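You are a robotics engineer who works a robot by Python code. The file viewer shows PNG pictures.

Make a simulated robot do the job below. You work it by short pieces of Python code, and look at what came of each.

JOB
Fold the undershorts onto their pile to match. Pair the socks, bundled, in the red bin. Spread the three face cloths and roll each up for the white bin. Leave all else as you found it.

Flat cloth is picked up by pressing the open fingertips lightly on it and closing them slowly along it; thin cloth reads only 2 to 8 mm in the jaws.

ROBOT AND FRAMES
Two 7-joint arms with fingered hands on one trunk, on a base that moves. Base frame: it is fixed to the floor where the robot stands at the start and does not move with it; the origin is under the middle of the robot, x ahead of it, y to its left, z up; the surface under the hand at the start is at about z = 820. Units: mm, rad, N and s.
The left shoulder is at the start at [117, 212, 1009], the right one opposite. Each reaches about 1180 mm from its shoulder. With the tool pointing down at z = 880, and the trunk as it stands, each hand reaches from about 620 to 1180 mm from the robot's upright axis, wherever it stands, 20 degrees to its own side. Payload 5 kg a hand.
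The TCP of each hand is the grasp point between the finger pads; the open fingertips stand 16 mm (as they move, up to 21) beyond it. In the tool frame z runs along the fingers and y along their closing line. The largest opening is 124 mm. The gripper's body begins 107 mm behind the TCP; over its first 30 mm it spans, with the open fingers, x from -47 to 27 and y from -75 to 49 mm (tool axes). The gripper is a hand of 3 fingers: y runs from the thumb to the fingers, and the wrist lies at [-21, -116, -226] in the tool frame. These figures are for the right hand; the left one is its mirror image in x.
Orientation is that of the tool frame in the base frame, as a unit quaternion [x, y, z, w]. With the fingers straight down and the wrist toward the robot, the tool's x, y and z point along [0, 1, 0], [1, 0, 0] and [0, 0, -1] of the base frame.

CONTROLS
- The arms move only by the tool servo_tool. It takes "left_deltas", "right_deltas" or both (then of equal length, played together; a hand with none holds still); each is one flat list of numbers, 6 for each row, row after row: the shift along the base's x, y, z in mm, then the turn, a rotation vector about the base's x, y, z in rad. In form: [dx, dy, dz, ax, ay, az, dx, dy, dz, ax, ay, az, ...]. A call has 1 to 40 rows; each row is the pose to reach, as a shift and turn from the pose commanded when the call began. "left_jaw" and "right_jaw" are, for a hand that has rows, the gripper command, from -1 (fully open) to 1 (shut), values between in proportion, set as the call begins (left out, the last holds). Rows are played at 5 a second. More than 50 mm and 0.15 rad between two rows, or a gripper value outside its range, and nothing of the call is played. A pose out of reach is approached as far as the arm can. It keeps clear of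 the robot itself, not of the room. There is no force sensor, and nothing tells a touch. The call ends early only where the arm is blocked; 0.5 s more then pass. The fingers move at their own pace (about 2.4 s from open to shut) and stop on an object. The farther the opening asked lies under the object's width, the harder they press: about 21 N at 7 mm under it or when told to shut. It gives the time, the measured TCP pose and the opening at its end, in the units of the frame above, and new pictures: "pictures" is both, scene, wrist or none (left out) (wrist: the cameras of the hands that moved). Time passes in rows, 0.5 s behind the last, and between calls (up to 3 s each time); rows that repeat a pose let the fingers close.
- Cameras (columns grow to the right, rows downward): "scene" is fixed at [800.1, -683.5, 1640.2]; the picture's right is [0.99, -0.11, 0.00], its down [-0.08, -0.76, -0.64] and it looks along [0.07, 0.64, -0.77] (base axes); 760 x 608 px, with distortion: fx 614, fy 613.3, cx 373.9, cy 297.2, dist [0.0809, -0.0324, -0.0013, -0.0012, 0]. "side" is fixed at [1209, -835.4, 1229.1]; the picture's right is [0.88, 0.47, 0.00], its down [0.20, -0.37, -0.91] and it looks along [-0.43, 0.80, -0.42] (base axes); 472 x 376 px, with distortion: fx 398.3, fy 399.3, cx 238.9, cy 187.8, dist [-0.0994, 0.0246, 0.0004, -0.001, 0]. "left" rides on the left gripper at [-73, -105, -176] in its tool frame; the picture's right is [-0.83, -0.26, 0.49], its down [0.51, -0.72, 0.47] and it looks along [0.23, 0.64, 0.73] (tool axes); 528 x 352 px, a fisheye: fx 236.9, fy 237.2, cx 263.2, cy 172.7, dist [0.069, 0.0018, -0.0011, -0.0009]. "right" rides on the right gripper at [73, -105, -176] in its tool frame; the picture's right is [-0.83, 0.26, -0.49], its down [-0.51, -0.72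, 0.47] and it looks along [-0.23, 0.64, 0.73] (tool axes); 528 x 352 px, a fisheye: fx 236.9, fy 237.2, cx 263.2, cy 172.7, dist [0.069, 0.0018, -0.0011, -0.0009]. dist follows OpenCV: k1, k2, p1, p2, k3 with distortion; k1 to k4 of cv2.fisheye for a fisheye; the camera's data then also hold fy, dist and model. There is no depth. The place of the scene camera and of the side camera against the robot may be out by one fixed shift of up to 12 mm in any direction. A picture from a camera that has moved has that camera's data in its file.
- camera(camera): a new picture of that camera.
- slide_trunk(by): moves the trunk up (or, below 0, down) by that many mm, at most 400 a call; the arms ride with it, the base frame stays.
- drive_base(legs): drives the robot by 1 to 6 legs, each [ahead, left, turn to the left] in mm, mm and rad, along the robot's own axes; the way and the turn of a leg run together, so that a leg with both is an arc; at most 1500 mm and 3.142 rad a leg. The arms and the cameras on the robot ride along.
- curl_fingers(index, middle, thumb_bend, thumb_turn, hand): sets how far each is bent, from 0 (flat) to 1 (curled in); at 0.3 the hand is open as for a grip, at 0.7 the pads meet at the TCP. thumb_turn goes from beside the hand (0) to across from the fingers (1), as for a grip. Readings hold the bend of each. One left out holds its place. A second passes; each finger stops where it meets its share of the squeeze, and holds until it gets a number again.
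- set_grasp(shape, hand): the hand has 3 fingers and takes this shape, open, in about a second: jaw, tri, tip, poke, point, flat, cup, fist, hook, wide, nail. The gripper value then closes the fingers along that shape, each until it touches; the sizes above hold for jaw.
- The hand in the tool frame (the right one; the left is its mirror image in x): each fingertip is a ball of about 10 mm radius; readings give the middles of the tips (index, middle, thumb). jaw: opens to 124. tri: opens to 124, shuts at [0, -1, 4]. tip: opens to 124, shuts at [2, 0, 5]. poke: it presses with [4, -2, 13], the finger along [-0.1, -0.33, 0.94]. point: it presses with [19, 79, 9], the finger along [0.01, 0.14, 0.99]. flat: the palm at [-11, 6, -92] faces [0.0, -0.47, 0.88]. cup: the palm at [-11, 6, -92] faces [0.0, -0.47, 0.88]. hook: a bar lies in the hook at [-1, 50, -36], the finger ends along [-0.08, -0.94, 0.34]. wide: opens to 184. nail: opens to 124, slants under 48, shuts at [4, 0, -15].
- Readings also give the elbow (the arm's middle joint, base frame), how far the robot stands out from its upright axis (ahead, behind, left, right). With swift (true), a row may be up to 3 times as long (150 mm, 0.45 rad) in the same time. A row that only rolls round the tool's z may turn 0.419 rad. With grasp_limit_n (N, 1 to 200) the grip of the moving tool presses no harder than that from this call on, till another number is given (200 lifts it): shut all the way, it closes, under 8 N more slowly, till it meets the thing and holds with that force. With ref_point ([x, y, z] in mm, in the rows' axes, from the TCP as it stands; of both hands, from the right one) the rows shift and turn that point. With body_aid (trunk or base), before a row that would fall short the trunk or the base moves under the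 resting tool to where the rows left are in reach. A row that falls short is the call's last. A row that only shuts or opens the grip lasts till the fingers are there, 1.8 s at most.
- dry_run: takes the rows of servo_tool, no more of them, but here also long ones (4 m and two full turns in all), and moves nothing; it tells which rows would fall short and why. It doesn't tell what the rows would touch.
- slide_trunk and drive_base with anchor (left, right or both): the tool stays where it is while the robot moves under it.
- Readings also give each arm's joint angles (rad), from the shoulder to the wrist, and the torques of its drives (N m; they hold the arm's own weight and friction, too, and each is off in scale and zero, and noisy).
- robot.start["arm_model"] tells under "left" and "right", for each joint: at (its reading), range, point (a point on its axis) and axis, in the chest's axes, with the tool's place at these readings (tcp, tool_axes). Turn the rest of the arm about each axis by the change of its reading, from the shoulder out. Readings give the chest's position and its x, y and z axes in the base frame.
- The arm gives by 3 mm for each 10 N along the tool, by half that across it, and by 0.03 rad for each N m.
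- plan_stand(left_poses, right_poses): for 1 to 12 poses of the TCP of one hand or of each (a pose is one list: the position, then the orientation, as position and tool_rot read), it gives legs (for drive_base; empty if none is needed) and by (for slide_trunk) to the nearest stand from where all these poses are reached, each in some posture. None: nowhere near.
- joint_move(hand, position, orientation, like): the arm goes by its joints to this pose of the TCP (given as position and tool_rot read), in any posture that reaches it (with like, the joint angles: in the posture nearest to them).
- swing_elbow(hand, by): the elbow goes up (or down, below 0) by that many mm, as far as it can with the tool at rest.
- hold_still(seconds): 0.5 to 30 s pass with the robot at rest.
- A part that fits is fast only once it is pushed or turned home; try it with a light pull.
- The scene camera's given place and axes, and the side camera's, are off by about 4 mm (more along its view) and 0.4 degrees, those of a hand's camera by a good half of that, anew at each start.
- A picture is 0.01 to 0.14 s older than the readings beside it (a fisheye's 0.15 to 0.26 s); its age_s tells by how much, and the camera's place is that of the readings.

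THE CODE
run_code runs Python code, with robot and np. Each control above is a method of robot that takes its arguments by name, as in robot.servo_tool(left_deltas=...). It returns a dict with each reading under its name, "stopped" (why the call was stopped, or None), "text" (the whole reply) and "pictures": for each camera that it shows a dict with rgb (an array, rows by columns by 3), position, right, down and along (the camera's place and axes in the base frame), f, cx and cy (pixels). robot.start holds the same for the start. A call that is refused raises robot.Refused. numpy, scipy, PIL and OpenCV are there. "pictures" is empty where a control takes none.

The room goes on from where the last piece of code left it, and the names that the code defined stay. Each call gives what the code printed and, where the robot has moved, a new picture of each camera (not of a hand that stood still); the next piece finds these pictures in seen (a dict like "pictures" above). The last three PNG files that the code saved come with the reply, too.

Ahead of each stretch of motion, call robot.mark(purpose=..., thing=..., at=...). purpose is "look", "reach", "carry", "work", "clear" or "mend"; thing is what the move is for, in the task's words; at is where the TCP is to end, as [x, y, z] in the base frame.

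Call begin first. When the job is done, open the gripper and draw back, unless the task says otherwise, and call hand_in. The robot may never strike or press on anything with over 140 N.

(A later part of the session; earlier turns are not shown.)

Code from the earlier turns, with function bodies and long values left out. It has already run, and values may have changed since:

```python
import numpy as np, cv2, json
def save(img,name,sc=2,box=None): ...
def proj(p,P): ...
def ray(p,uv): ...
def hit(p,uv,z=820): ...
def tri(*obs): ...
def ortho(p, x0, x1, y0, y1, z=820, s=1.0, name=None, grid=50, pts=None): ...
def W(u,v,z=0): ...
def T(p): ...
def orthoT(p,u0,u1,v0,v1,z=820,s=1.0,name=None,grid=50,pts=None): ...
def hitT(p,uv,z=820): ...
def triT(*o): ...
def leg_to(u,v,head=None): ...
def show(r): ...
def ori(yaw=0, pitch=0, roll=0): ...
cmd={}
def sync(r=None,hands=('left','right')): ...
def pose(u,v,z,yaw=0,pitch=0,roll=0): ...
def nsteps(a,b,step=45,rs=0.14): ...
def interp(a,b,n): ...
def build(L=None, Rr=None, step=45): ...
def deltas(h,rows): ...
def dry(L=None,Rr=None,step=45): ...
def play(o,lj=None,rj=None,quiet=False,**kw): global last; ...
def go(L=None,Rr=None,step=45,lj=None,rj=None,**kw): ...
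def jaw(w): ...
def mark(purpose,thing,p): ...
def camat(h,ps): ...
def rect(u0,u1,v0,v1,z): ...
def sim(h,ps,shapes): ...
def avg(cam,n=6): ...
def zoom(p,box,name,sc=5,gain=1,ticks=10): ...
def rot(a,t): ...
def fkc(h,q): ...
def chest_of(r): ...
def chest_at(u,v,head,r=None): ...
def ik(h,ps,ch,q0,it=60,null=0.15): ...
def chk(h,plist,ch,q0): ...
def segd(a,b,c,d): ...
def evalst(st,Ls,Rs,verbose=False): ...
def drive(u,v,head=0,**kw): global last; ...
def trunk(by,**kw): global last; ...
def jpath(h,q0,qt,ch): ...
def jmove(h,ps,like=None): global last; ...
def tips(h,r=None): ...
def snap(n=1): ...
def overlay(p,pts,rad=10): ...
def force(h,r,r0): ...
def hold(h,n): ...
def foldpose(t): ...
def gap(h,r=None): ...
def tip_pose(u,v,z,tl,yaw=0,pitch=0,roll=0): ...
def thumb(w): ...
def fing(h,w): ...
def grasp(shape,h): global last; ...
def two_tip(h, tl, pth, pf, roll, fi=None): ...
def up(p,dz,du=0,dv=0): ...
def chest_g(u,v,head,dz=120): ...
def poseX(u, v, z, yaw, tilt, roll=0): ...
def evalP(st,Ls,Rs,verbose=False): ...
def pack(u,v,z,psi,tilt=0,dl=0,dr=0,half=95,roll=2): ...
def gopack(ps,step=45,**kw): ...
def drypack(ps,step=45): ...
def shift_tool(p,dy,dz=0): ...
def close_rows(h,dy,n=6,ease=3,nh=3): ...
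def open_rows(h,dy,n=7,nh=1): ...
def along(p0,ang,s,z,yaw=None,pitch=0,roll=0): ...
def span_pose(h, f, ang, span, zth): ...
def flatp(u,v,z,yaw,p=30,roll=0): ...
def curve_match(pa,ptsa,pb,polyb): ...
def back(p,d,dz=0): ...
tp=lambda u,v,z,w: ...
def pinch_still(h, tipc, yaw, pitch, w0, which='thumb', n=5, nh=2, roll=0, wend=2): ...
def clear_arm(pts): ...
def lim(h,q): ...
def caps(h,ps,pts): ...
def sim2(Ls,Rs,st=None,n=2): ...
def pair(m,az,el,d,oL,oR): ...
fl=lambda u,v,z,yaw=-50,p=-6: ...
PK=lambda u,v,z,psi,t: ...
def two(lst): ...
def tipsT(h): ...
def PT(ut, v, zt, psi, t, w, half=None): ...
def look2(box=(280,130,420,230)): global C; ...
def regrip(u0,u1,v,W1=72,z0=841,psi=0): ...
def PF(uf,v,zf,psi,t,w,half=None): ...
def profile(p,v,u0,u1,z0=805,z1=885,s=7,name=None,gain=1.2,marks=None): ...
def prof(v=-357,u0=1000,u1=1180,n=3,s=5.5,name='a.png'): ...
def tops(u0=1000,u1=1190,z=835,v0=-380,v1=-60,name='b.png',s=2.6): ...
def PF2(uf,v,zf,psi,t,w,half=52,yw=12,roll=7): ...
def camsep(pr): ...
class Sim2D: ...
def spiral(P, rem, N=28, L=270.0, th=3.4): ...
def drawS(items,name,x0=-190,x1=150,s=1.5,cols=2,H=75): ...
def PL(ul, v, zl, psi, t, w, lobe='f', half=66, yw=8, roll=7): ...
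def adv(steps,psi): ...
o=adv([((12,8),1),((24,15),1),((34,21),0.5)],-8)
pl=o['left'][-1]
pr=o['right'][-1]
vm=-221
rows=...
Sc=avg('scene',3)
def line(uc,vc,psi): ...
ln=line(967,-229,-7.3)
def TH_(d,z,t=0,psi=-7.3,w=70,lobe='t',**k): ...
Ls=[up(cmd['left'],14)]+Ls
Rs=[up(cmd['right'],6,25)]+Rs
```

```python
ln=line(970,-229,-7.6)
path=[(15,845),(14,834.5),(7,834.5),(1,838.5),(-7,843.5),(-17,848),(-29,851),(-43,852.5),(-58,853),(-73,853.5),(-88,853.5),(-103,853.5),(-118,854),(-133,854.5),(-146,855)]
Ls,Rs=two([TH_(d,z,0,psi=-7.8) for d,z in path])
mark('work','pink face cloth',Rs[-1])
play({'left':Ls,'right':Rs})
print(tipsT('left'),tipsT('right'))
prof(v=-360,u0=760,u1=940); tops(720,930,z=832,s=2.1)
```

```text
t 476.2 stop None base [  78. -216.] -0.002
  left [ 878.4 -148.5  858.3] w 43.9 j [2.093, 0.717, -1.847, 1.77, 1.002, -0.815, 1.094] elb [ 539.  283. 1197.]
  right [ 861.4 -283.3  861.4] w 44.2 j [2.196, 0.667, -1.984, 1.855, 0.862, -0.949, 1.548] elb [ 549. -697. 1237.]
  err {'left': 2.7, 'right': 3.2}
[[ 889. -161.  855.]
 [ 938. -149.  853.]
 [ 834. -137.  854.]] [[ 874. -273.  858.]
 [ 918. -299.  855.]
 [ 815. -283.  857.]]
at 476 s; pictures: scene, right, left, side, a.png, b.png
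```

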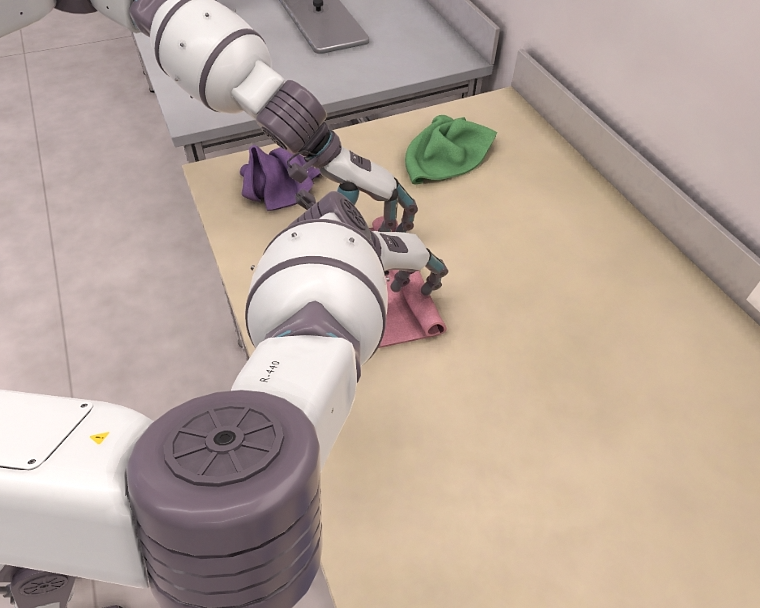

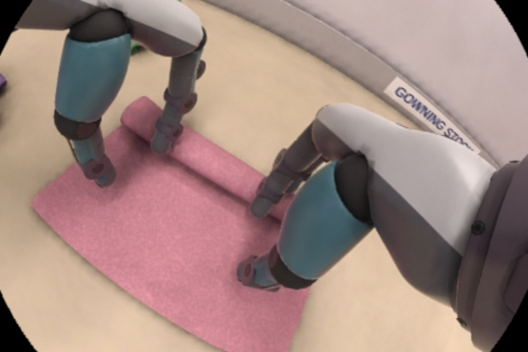

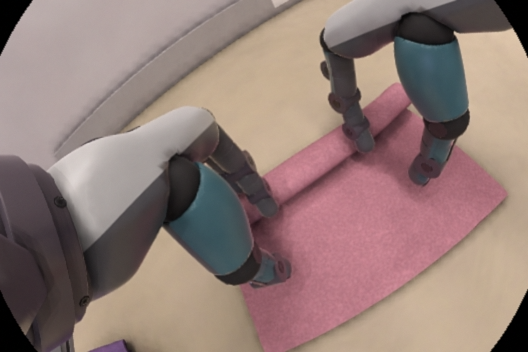

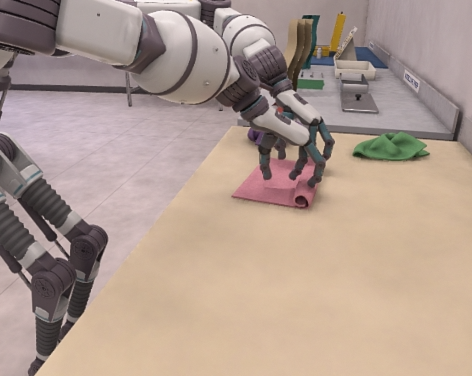

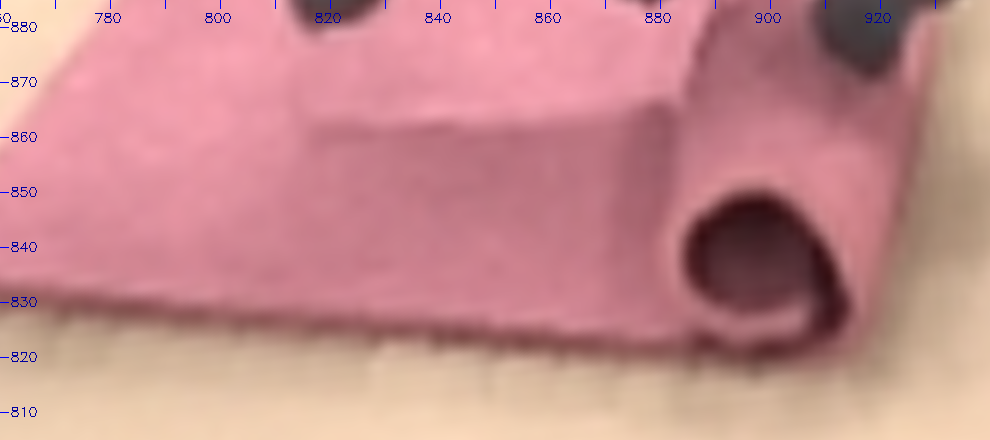

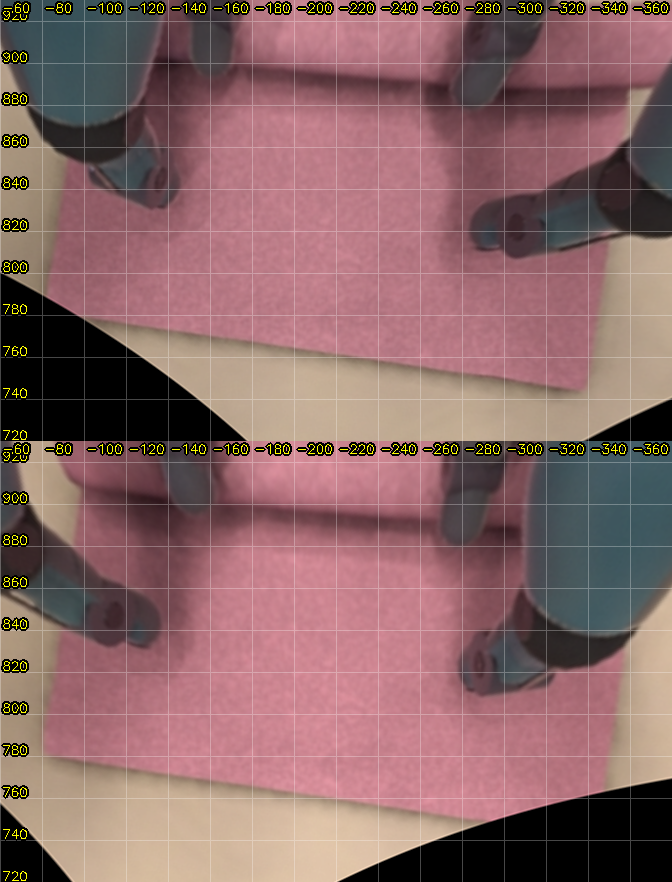

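```python
ln=line(928,-225,-6)
Ls,Rs=two([TH_(-120,858,0,psi=-7),TH_(-240,860,0,psi=-7),TH_(-290,860,0,psi=-7),TH_(-270,845,20,psi=-7,w=20)])
print(dry(Ls,Rs))
print(robot.start['arm_model']['right'])
```

```text
every row is in reach
left fingertips at the last pose, as now bent (base frame): [[709.0, 58.0, 857.0], [750.0, 83.0, 870.0], [653.0, 66.0, 837.0]]
right fingertips at the last pose, as now bent (base frame): [[726.0, -52.0, 856.0], [774.0, -62.0, 870.0], [677.0, -77.0, 837.0]]
{'stopped': None, 'text': 'every row is in reach\nleft fingertips at the last pose, as now bent (base frame): [[709.0, 58.0, 857.0], [750.0, 83.0, 870.0], [653.0, 66.0, 837.0]]\nright fingertips at the last pose, as now bent (base frame): [[726.0, -52.0, 856.0], [774.0, -62.0, 870.0], [677.0, -77.0, 837.0]]', 'every row is in reach': '', 'left fingertips at the last pose, as now bent (base frame)': [[709.0, 58.0, 857.0], [750.0, 83.0, 870.0], [653.0, 66.0, 837.0]], 'right fingertips at the last pose, as now bent (base frame)': [[726.0, -52.0, 856.0], [774.0, -62.0, 870.0], [677.0, -77.0, 837.0]], 'pictures': {}}
{'at': [1.95669, 0.90094, -0.70913, 2.241, -1.99334, 1.90712, -2.12302], 'range': [[-1.15192, 2.96706], [-0.40143, 2.56563], [-2.56563, 2.56563], [0.03491, 2.51327], [-2.86234, 2.86234], [-2.00713, 2.00713], [-3.00197, 3.00197]], 'point': [[20.0, -128.0, 0.0], [20.0, -211.7, 0.0], [102.6, -324.2, 33.5], [301.9, -572.2, 144.0], [292.5, -471.7, 249.1], [229.3, -230.3, 416.3], [282.9, -230.3, 403.9]], 'axis': [[0.0, -1.0, 0.0], [0.3764, 0.0, -0.9264], [0.5752, -0.7839, 0.2337], [-0.7963, -0.4713, 0.3793], [-0.2106, 0.8037, 0.5565], [-0.1907, 0.5245, -0.8298], [0.9746, 0.0, -0.224]], 'slides': [False, False, False, False, False, False, False], 'tcp': [463.0, -209.0, 318.2], 'tool_axes':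 [[0.0, 1.0, -0.0001], [0.7654, 0.0001, 0.6435], [0.6435, -0.0001, -0.7654]]}
at 476 s; pictures: scene, side
```

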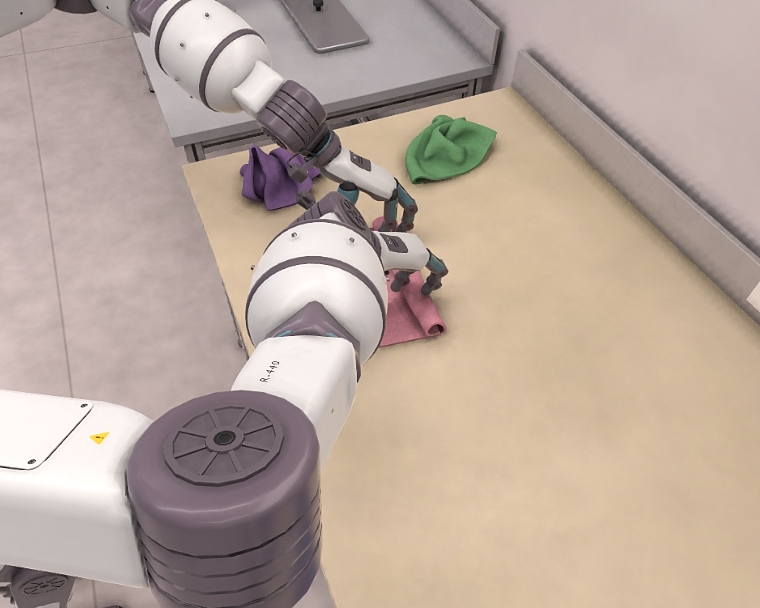

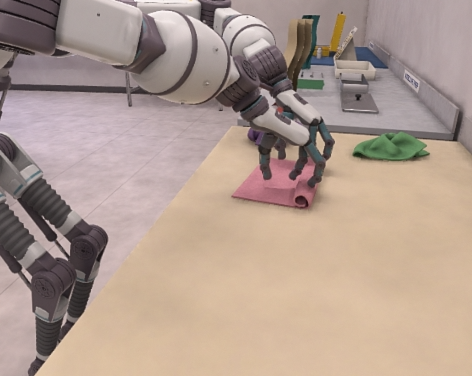

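```python
tops(860,1000,z=838,s=2.4,name='c.png')
ln=line(933,-226,-7)
def lower(prs,dr=-1.2,dl=0.3): return [(up(a,dl),up(b,dr)) for a,b in prs]
path=[(-100,872),(-65,876),(-25,874),(5,866),(16,850),(14,838),(7,838),(-5,845),(-19,849.5),(-33,851.5),(-48,852),(-63,852),(-78,852.5),(-93,853.5),(-108,855),(-120,856)]
Ls,Rs=two(lower([TH_(d,z,-2,psi=-7.3,w=14) for d,z in path]))
Ls=[up(cmd['left'],14,5)]+Ls; Rs=[up(cmd['right'],14,5)]+Rs
mark('work','pink face cloth',Rs[-1])
play({'left':Ls,'right':Rs},lj=jaw(14),rj=jaw(14))
print(tipsT('left'),tipsT('right'))
prof(v=-355,u0=730,u1=910); tops(690,900,z=832,s=2.1)
```

```text
t 480.4 stop None base [  78. -216.] -0.002
  left [ 840.7 -148.   859.7] w 14.7 j [2.086, 0.756, -1.838, 1.861, 0.993, -0.867, 1.14] elb [ 530.  299. 1199.]
  right [ 822.  -280.5  858.5] w 15.0 j [2.182, 0.698, -1.97, 1.937, 0.869, -0.986, 1.56] elb [ 541. -710. 1232.]
  err {'left': 0.3, 'right': 2.3}
[[ 853. -161.  854.]
 [ 860. -138.  852.]
 [ 823. -144.  858.]] [[ 838. -270.  854.]
 [ 838. -294.  852.]
 [ 805. -280.  855.]]
at 480 s; pictures: scene, right, left, side, c.png, a.png, b.png
```

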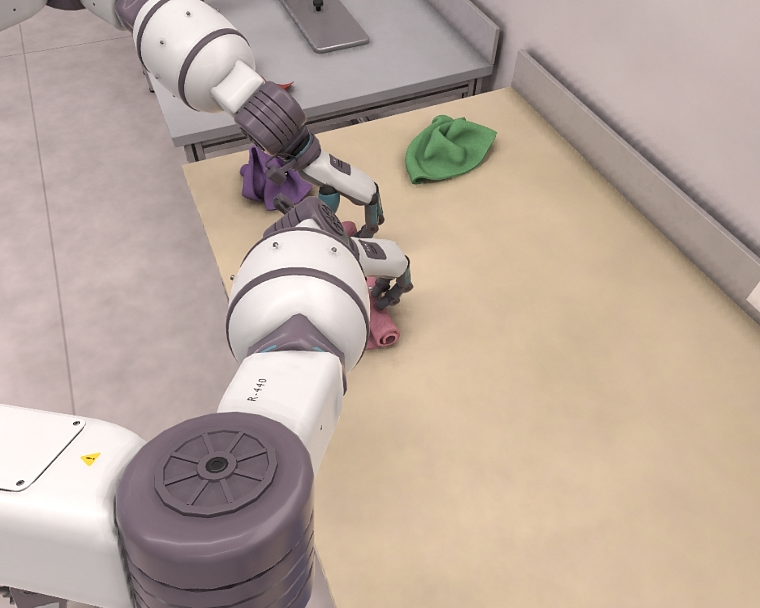

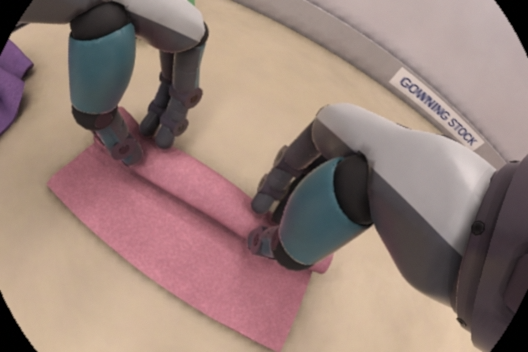

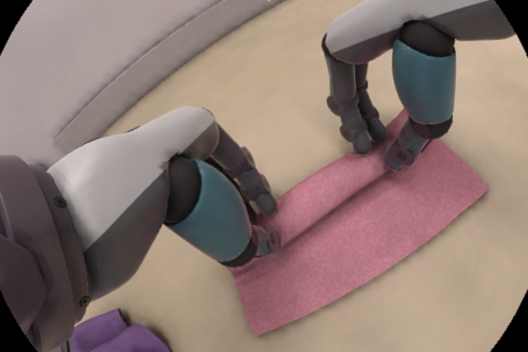

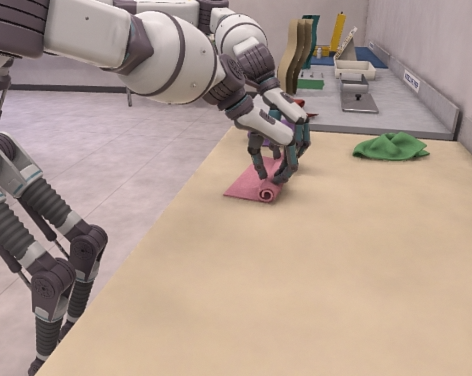

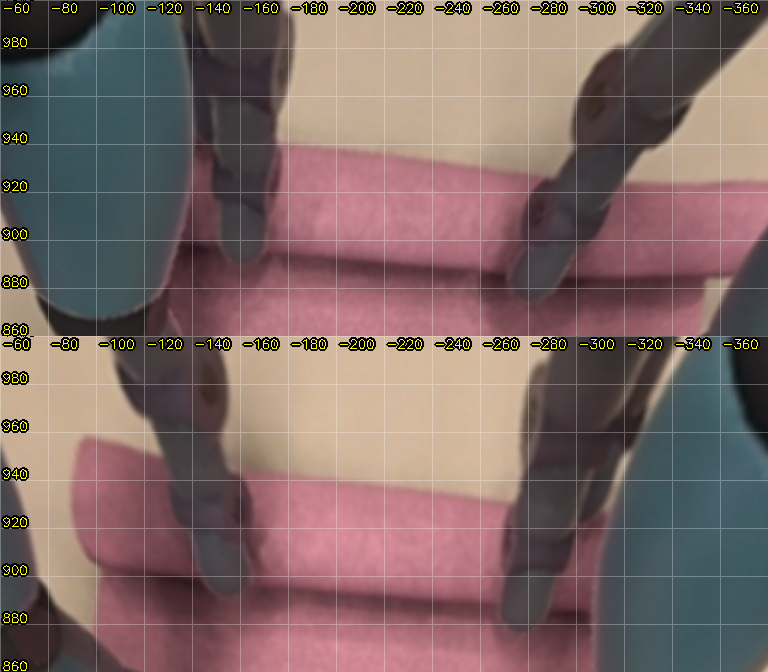

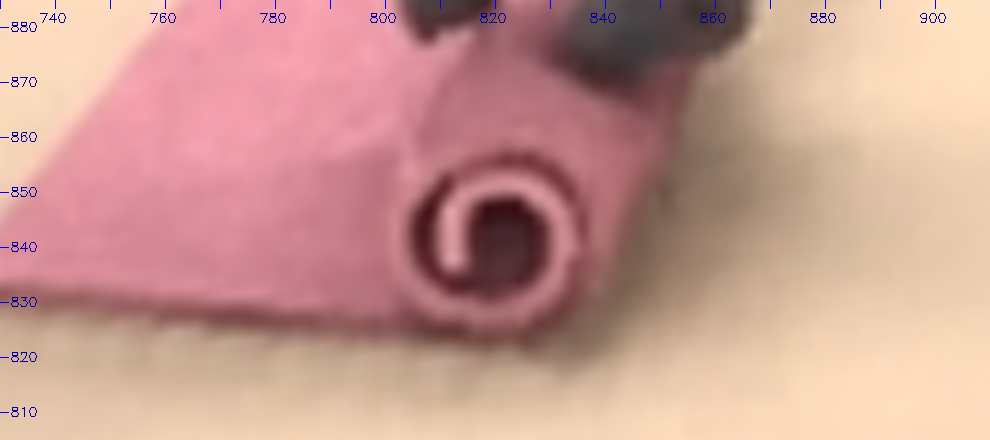

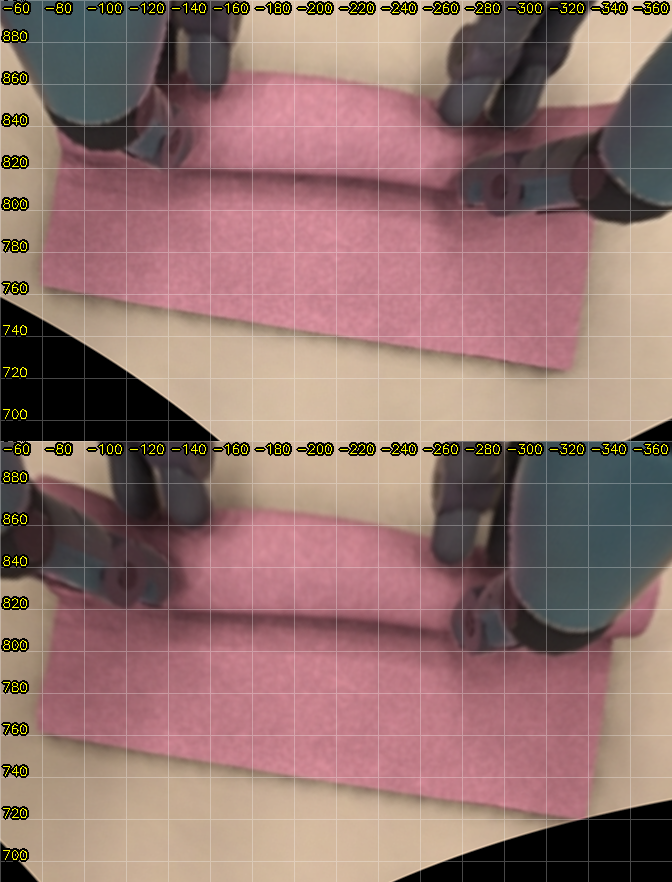

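```python
o=adv([((11,9),1.5),((24,20),2.5)],-8)
pl=o['left'][-1]; pr=o['right'][-1]
ln=line(840,-212,-8)
rows=[up(pl,9),up(pl,19,4,0)]+[TH_(d,z,-2,psi=-8,w=14)[0] for d,z in [(-15,879),(15,874),(28,858),(27,842),(14,841),(8,842)]]
o['left']+=rows; o['right']+=[pr]*len(rows)
mark('work','pink face cloth',o['left'][-1])
play(o)
print(tipsT('left'),tipsT('right'))
prof(v=-352,u0=730,u1=910); tops(690,900,z=838,s=2.1)
```

```text
t 482.8 stop None base [  78. -216.] -0.002
  left [ 874.3 -151.3  845.3] w 14.7 j [2.087, 0.709, -1.854, 1.752, 1.042, -0.812, 1.07] elb [ 545.  277. 1193.]
  right [ 804.5 -277.2  861.2] w 14.9 j [2.21, 0.707, -1.984, 1.991, 0.86, -1.009, 1.599] elb [ 536. -717. 1236.]
  err {'left': 1.4, 'right': 1.1}
[[ 887. -165.  840.]
 [ 894. -141.  837.]
 [ 857. -147.  843.]] [[ 821. -267.  857.]
 [ 821. -291.  854.]
 [ 787. -277.  858.]]
at 483 s; pictures: scene, right, left, side, a.png, b.png
```

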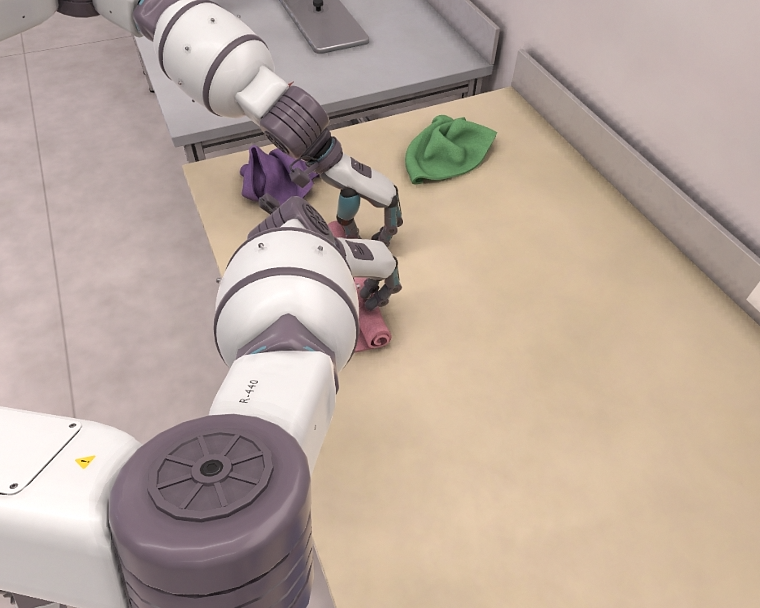

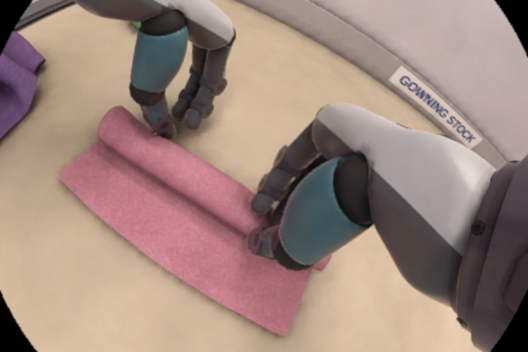

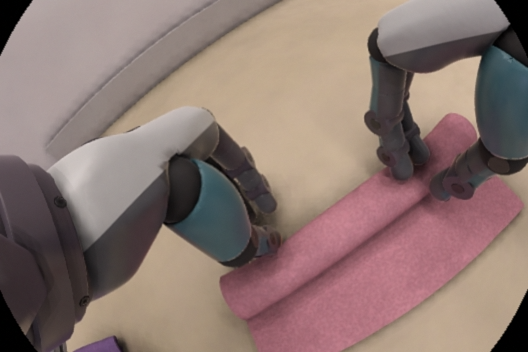

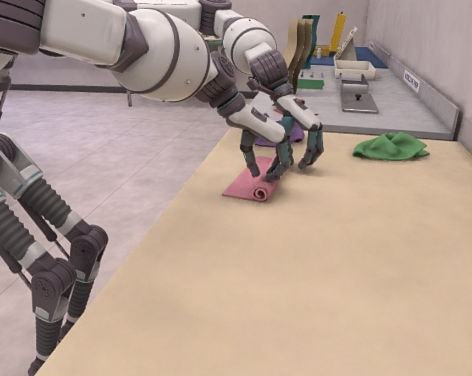

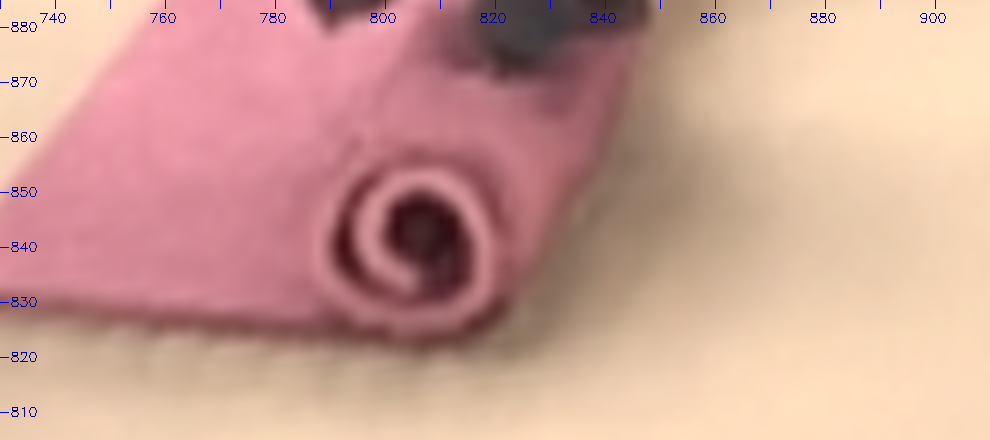

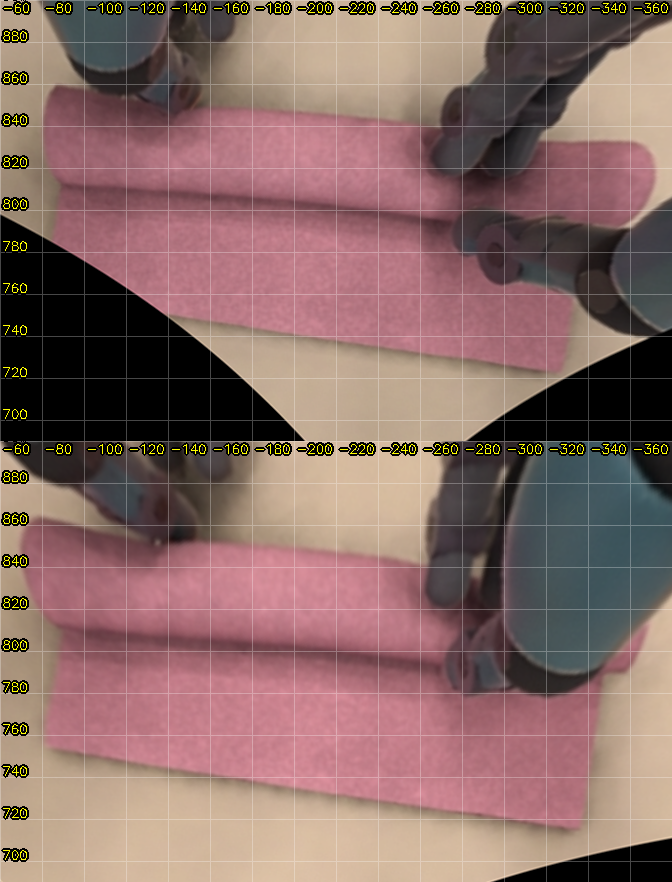

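```python
pr=cmd['right']
rows=[up(pr,9),up(pr,19,6,0)]+[up(TH_(d,z,-2,psi=-8,w=14)[1],-1) for d,z in [(0,879),(28,872),(36,854),(33,841),(24,841)]]
mark('work','pink face cloth',rows[-1])
play({'right':rows})
print(tipsT('left'),tipsT('right'))
prof(v=-352,u0=730,u1=910); tops(690,900,z=838,s=2.1)
```

```text
t 484.8 stop None base [  78. -216.] -0.002
  left [ 874.  -151.1  845.7] w 14.7 j [2.086, 0.709, -1.855, 1.752, 1.042, -0.812, 1.068] elb [ 544.  279. 1194.]
  right [ 871.1 -286.2  844.2] w 14.9 j [2.175, 0.653, -1.979, 1.799, 0.913, -0.922, 1.501] elb [ 551. -694. 1226.]
  err {'right': 3.5}
[[ 886. -164.  840.]
 [ 894. -141.  838.]
 [ 857. -147.  844.]] [[ 888. -276.  840.]
 [ 888. -301.  837.]
 [ 854. -286.  841.]]
at 485 s; pictures: scene, right, side, a.png, b.png
```

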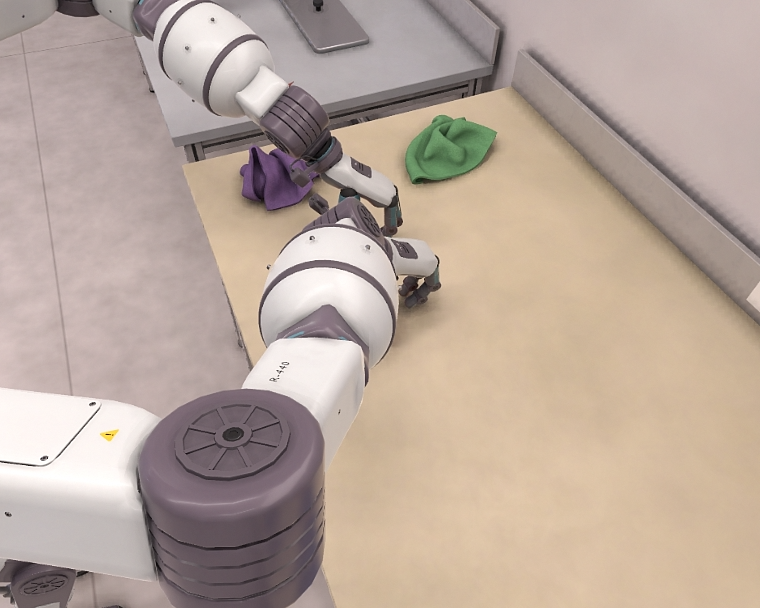

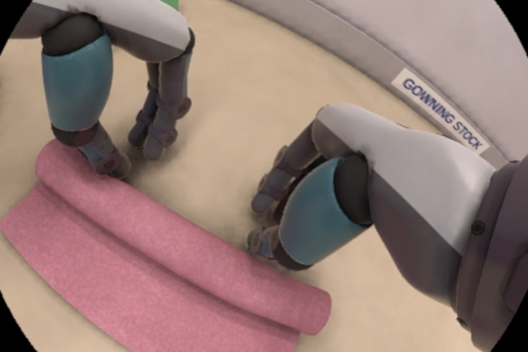

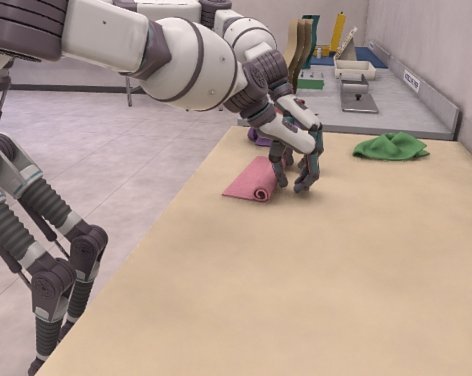

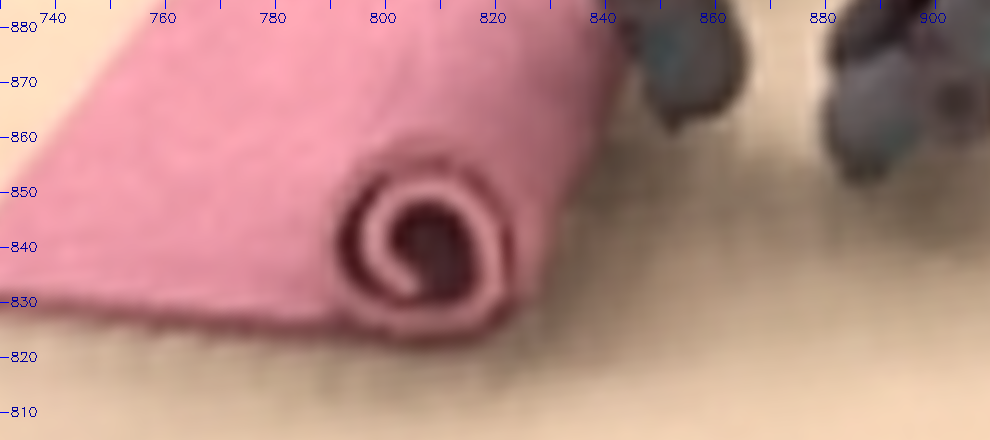

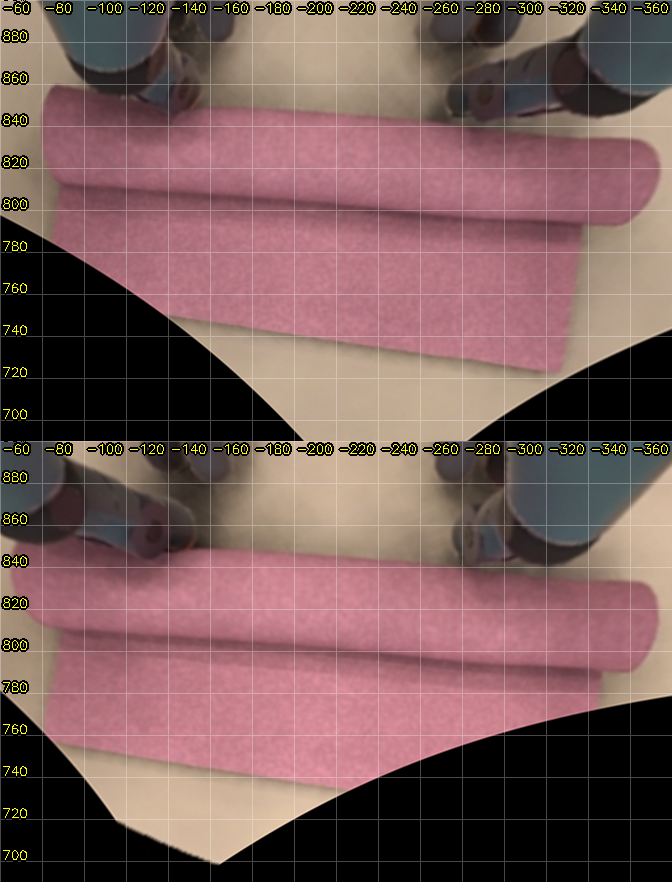

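```python
steps=[((0,11),(0,0)),((6,18),(3,4.5)),((13,25),(6.5,8.5)),((27,40),(12,13.5)),((42,56),(14.5,16)),((57,72),(15.5,17)),((72,88),(16,17.5)),((87,105),(17,18.5)),((101,121),(18,19.5)),((110,133),(18.5,20))]
o=adv(steps,-8)
mark('work','pink face cloth',o['right'][-1])
play(o)
print(tipsT('left'),tipsT('right'))
prof(v=-342,u0=650,u1=830); tops(640,830,z=838,s=2.3)
```

```text
t 487.5 stop None base [  78. -216.] -0.002
  left [ 765.8 -134.7  865.1] w 14.7 j [2.107, 0.86, -1.85, 2.072, 0.913, -0.927, 1.232] elb [ 499.  332. 1197.]
  right [ 740.9 -266.5  863.6] w 15.0 j [2.215, 0.73, -1.986, 2.152, 0.796, -1.114, 1.726] elb [ 535. -725. 1232.]
  err {'left': 1.5, 'right': 1.8}
[[ 778. -148.  860.]
 [ 786. -125.  857.]
 [ 749. -131.  863.]] [[ 757. -257.  859.]
 [ 757. -281.  856.]
 [ 724. -266.  861.]]
at 487 s; pictures: scene, right, left, side, a.png, b.png
```

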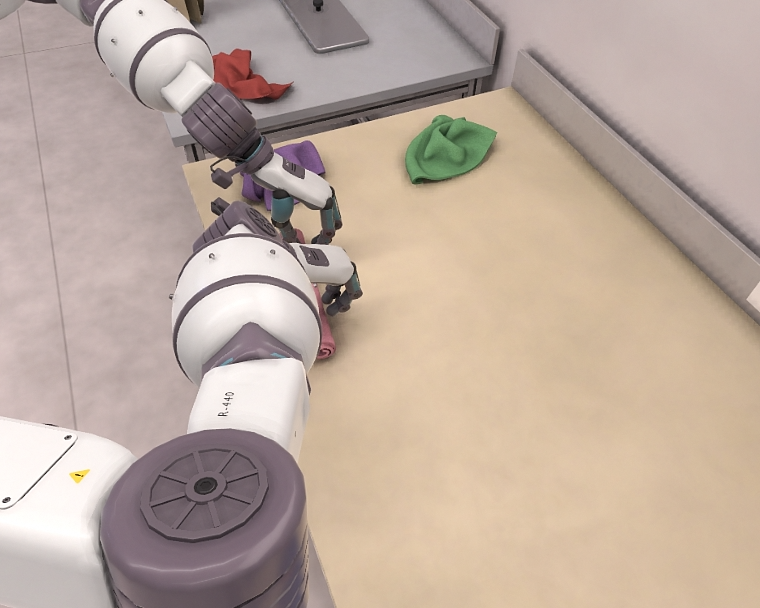

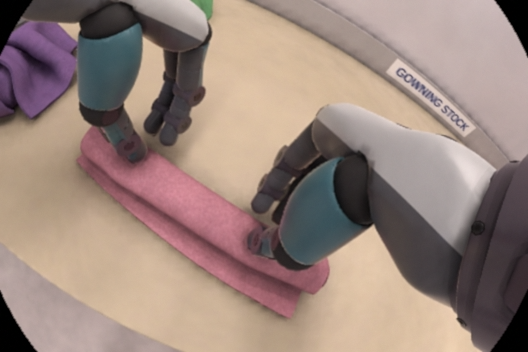

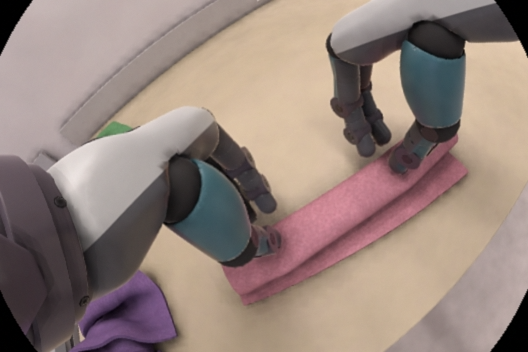

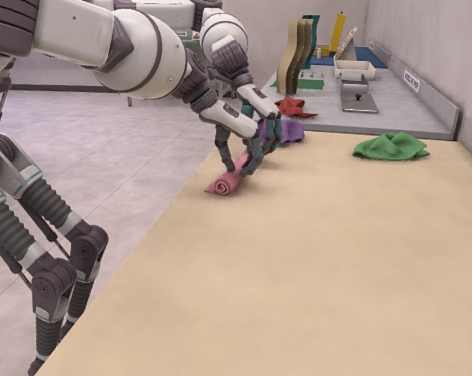

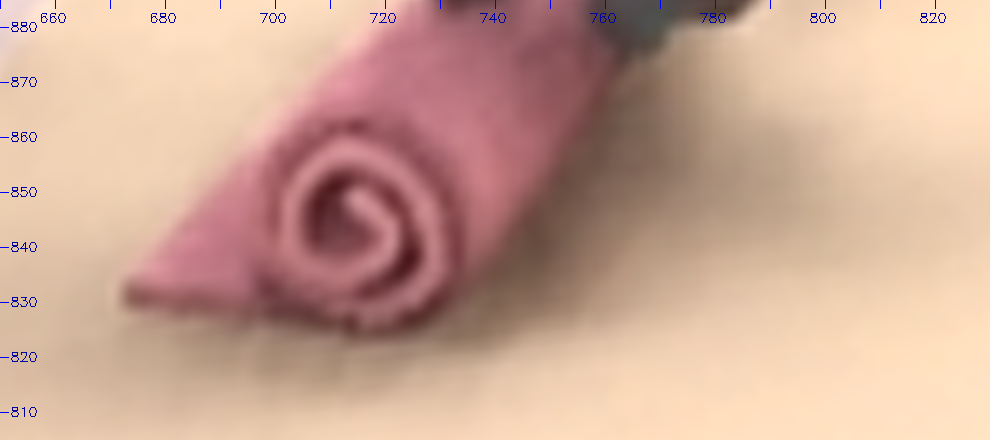

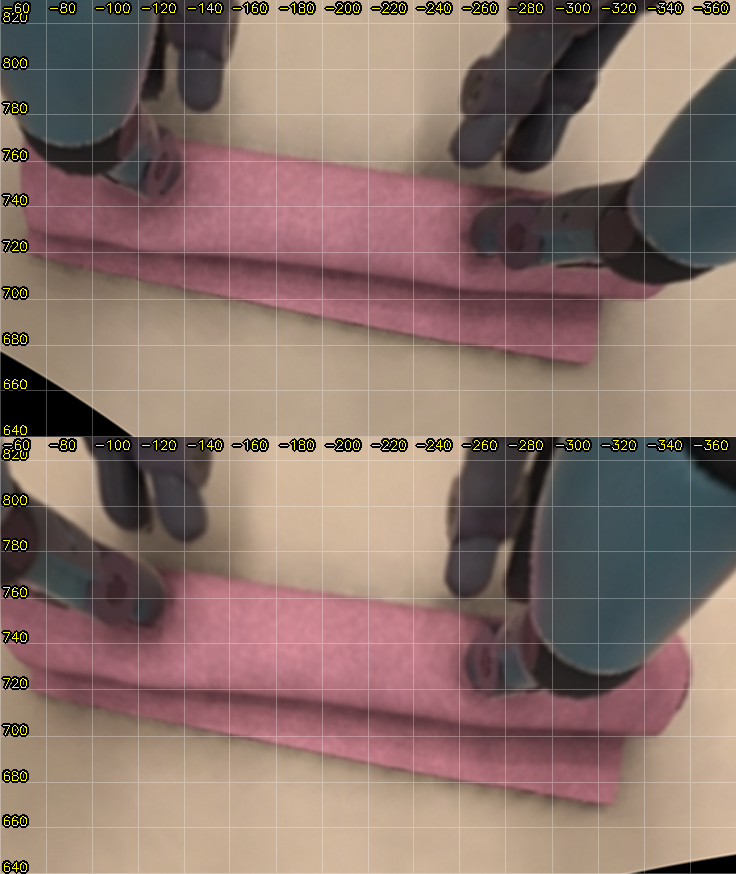

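```python
o=adv([((11,13),1),((22,26),1.5),((31,38),1.5)],-10)
mark('work','pink face cloth',o['right'][-1])
play(o)
print(tipsT('left'),tipsT('right'))
prof(v=-330,u0=620,u1=800); tops(620,810,z=838,s=2.3,v0=-360,v1=-40)
```

```text
t 488.4 stop None base [  78. -216.] -0.002
  left [ 735.3 -129.4  866. ] w 14.7 j [2.091, 0.899, -1.854, 2.147, 0.866, -0.953, 1.276] elb [ 483.  347. 1199.]
  right [ 703.2 -259.5  866.2] w 15.0 j [2.189, 0.733, -1.977, 2.236, 0.752, -1.178, 1.789] elb [ 532. -725. 1232.]
  err {'left': 1.0, 'right': 2.0}
[[ 748. -143.  861.]
 [ 755. -119.  858.]
 [ 718. -125.  864.]] [[ 720. -250.  862.]
 [ 720. -274.  859.]
 [ 686. -259.  863.]]
at 488 s; pictures: scene, right, left, side, a.png, b.png
```

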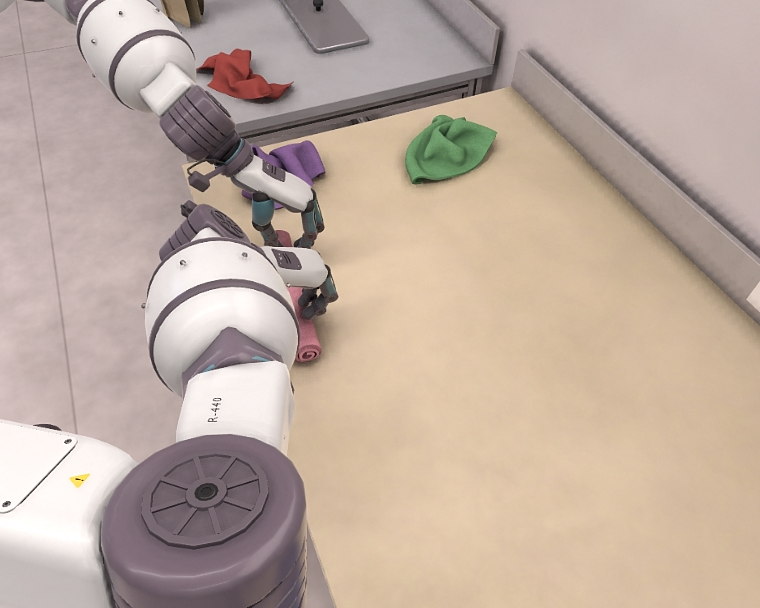

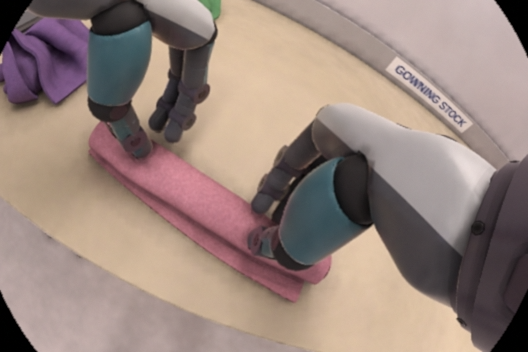

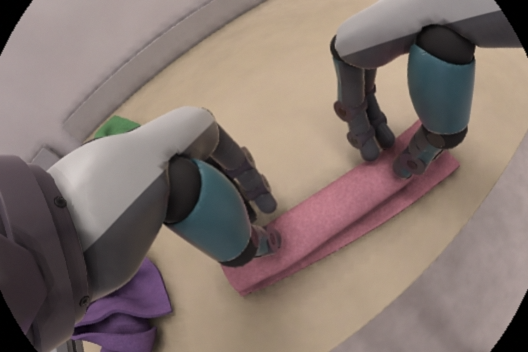

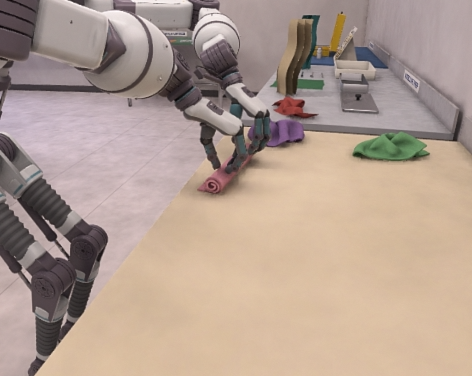

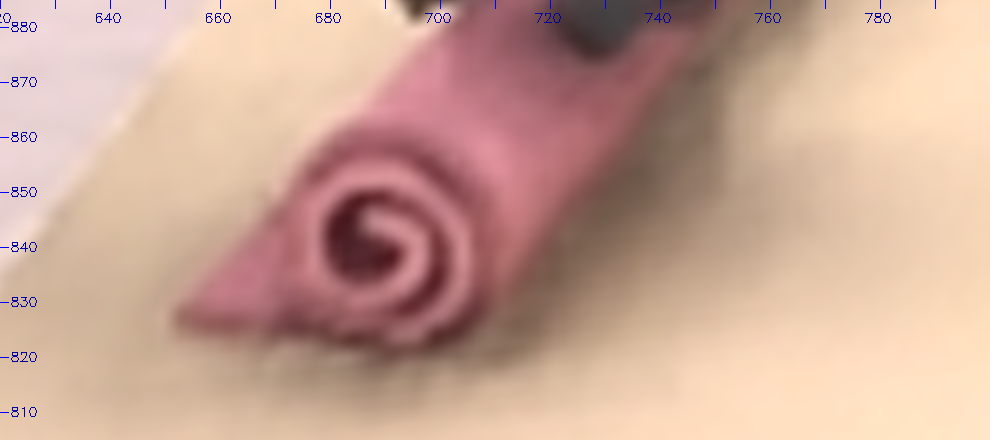

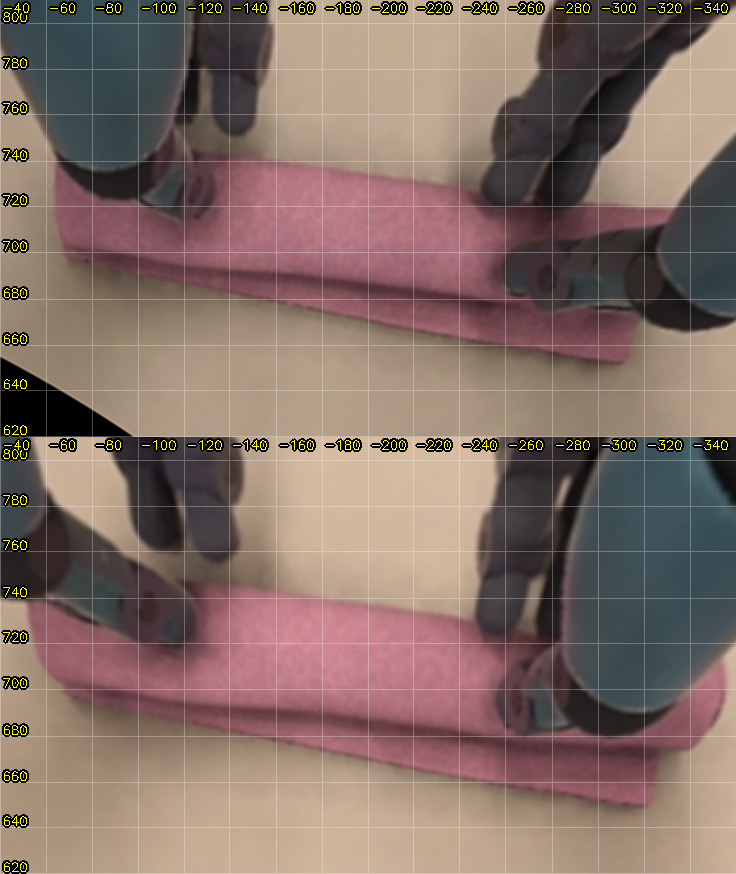

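```python
ln=line(708,-196,-8)
rowsL=[];rowsR=[]
for (dl,dr,z,tl,tr,w) in [(33,26,855,-13,-13,23),(33,30,847,-21,-22,33),(33,31,841,-24,-27,44),(32,32,838,-21,-27,54),(32,32,837.5,-16,-25,56)]:
    rowsL.append(TH_(dl,z,tl,psi=-8,w=w,lobe='f')[0]); rowsR.append(TH_(dr,z,tr,psi=-8,w=w,lobe='f')[1])
mark('reach','pink face cloth',rowsR[-1])
play({'left':rowsL,'right':rowsR},lj=jaw(56),rj=jaw(56))
print(tipsT('left'),tipsT('right'))
prof(v=-330,u0=620,u1=800); tops(620,810,z=840,s=2.3,v0=-360,v1=-40)
```

```text
Traceback (most recent call last):
  File "code183", line 6, in <module>
    play({'left':rowsL,'right':rowsR},lj=jaw(56),rj=jaw(56))
    ~~~~^^^^^^^^^^^^^^^^^^^^^^^^^^^^^^^^^^^^^^^^^^^^^^^^^^^^
  File "code5", line 41, in play
    last=robot.servo_tool(**a,**kw)
Refused: row 1 steps farther than a row can; nothing moved
at 488 s; pictures: scene, side
```

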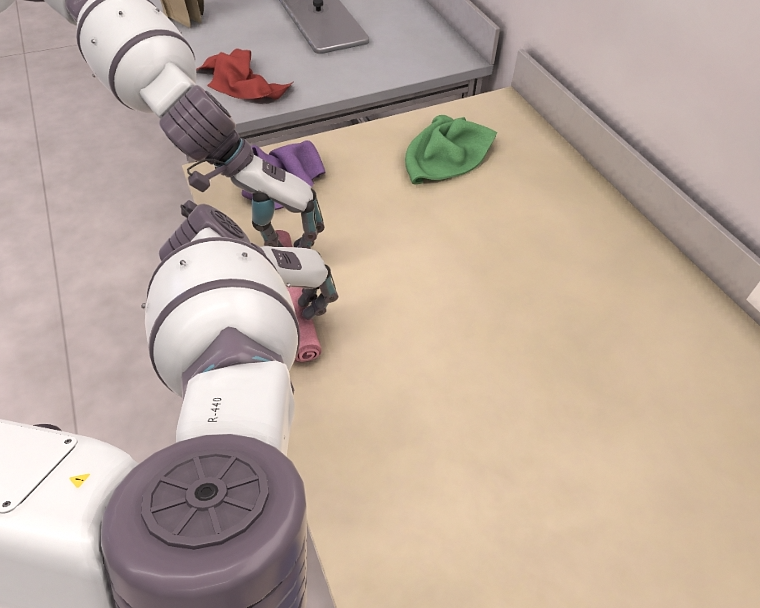

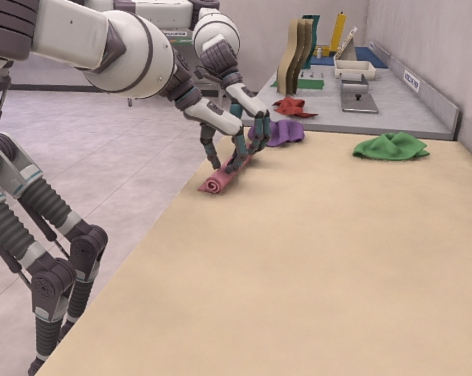

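```python
rowsL=[];rowsR=[]
for (dl,dr,z,tl,tr,w) in [(33,26,856,-10,-10,23),(33,30,849,-18,-18,33),(33,31,842,-23,-25.5,44),(32,32,838,-21,-27,54),(32,32,837.5,-17,-25,56)]:
    rowsL.append(TH_(dl,z,tl,psi=-8,w=w,lobe='f')[0]); rowsR.append(TH_(dr,z,tr,psi=-8,w=w,lobe='f')[1])
mark('reach','pink face cloth',rowsR[-1])
play({'left':rowsL,'right':rowsR},lj=jaw(56),rj=jaw(56))
print(tipsT('left'),tipsT('right'))
prof(v=-330,u0=620,u1=800); tops(620,810,z=840,s=2.3,v0=-360,v1=-40)
```

```text
t 489.9 stop None base [  78. -216.] -0.002
  left [ 712.8 -131.4  854.5] w 56.6 j [2.152, 0.838, -1.892, 2.049, 1.236, -0.993, 1.115] elb [ 504.  327. 1216.]
  right [ 696.8 -261.7  860.3] w 57.0 j [2.215, 0.721, -1.946, 2.03, 1.333, -1.066, 1.452] elb [ 536. -722. 1239.]
  err {'left': 2.2, 'right': 2.8}
[[ 744. -150.  841.]
 [ 751. -126.  837.]
 [ 677. -121.  863.]] [[ 731. -252.  842.]
 [ 729. -276.  837.]
 [ 660. -262.  873.]]
at 490 s; pictures: scene, right, left, side, a.png, b.png
```

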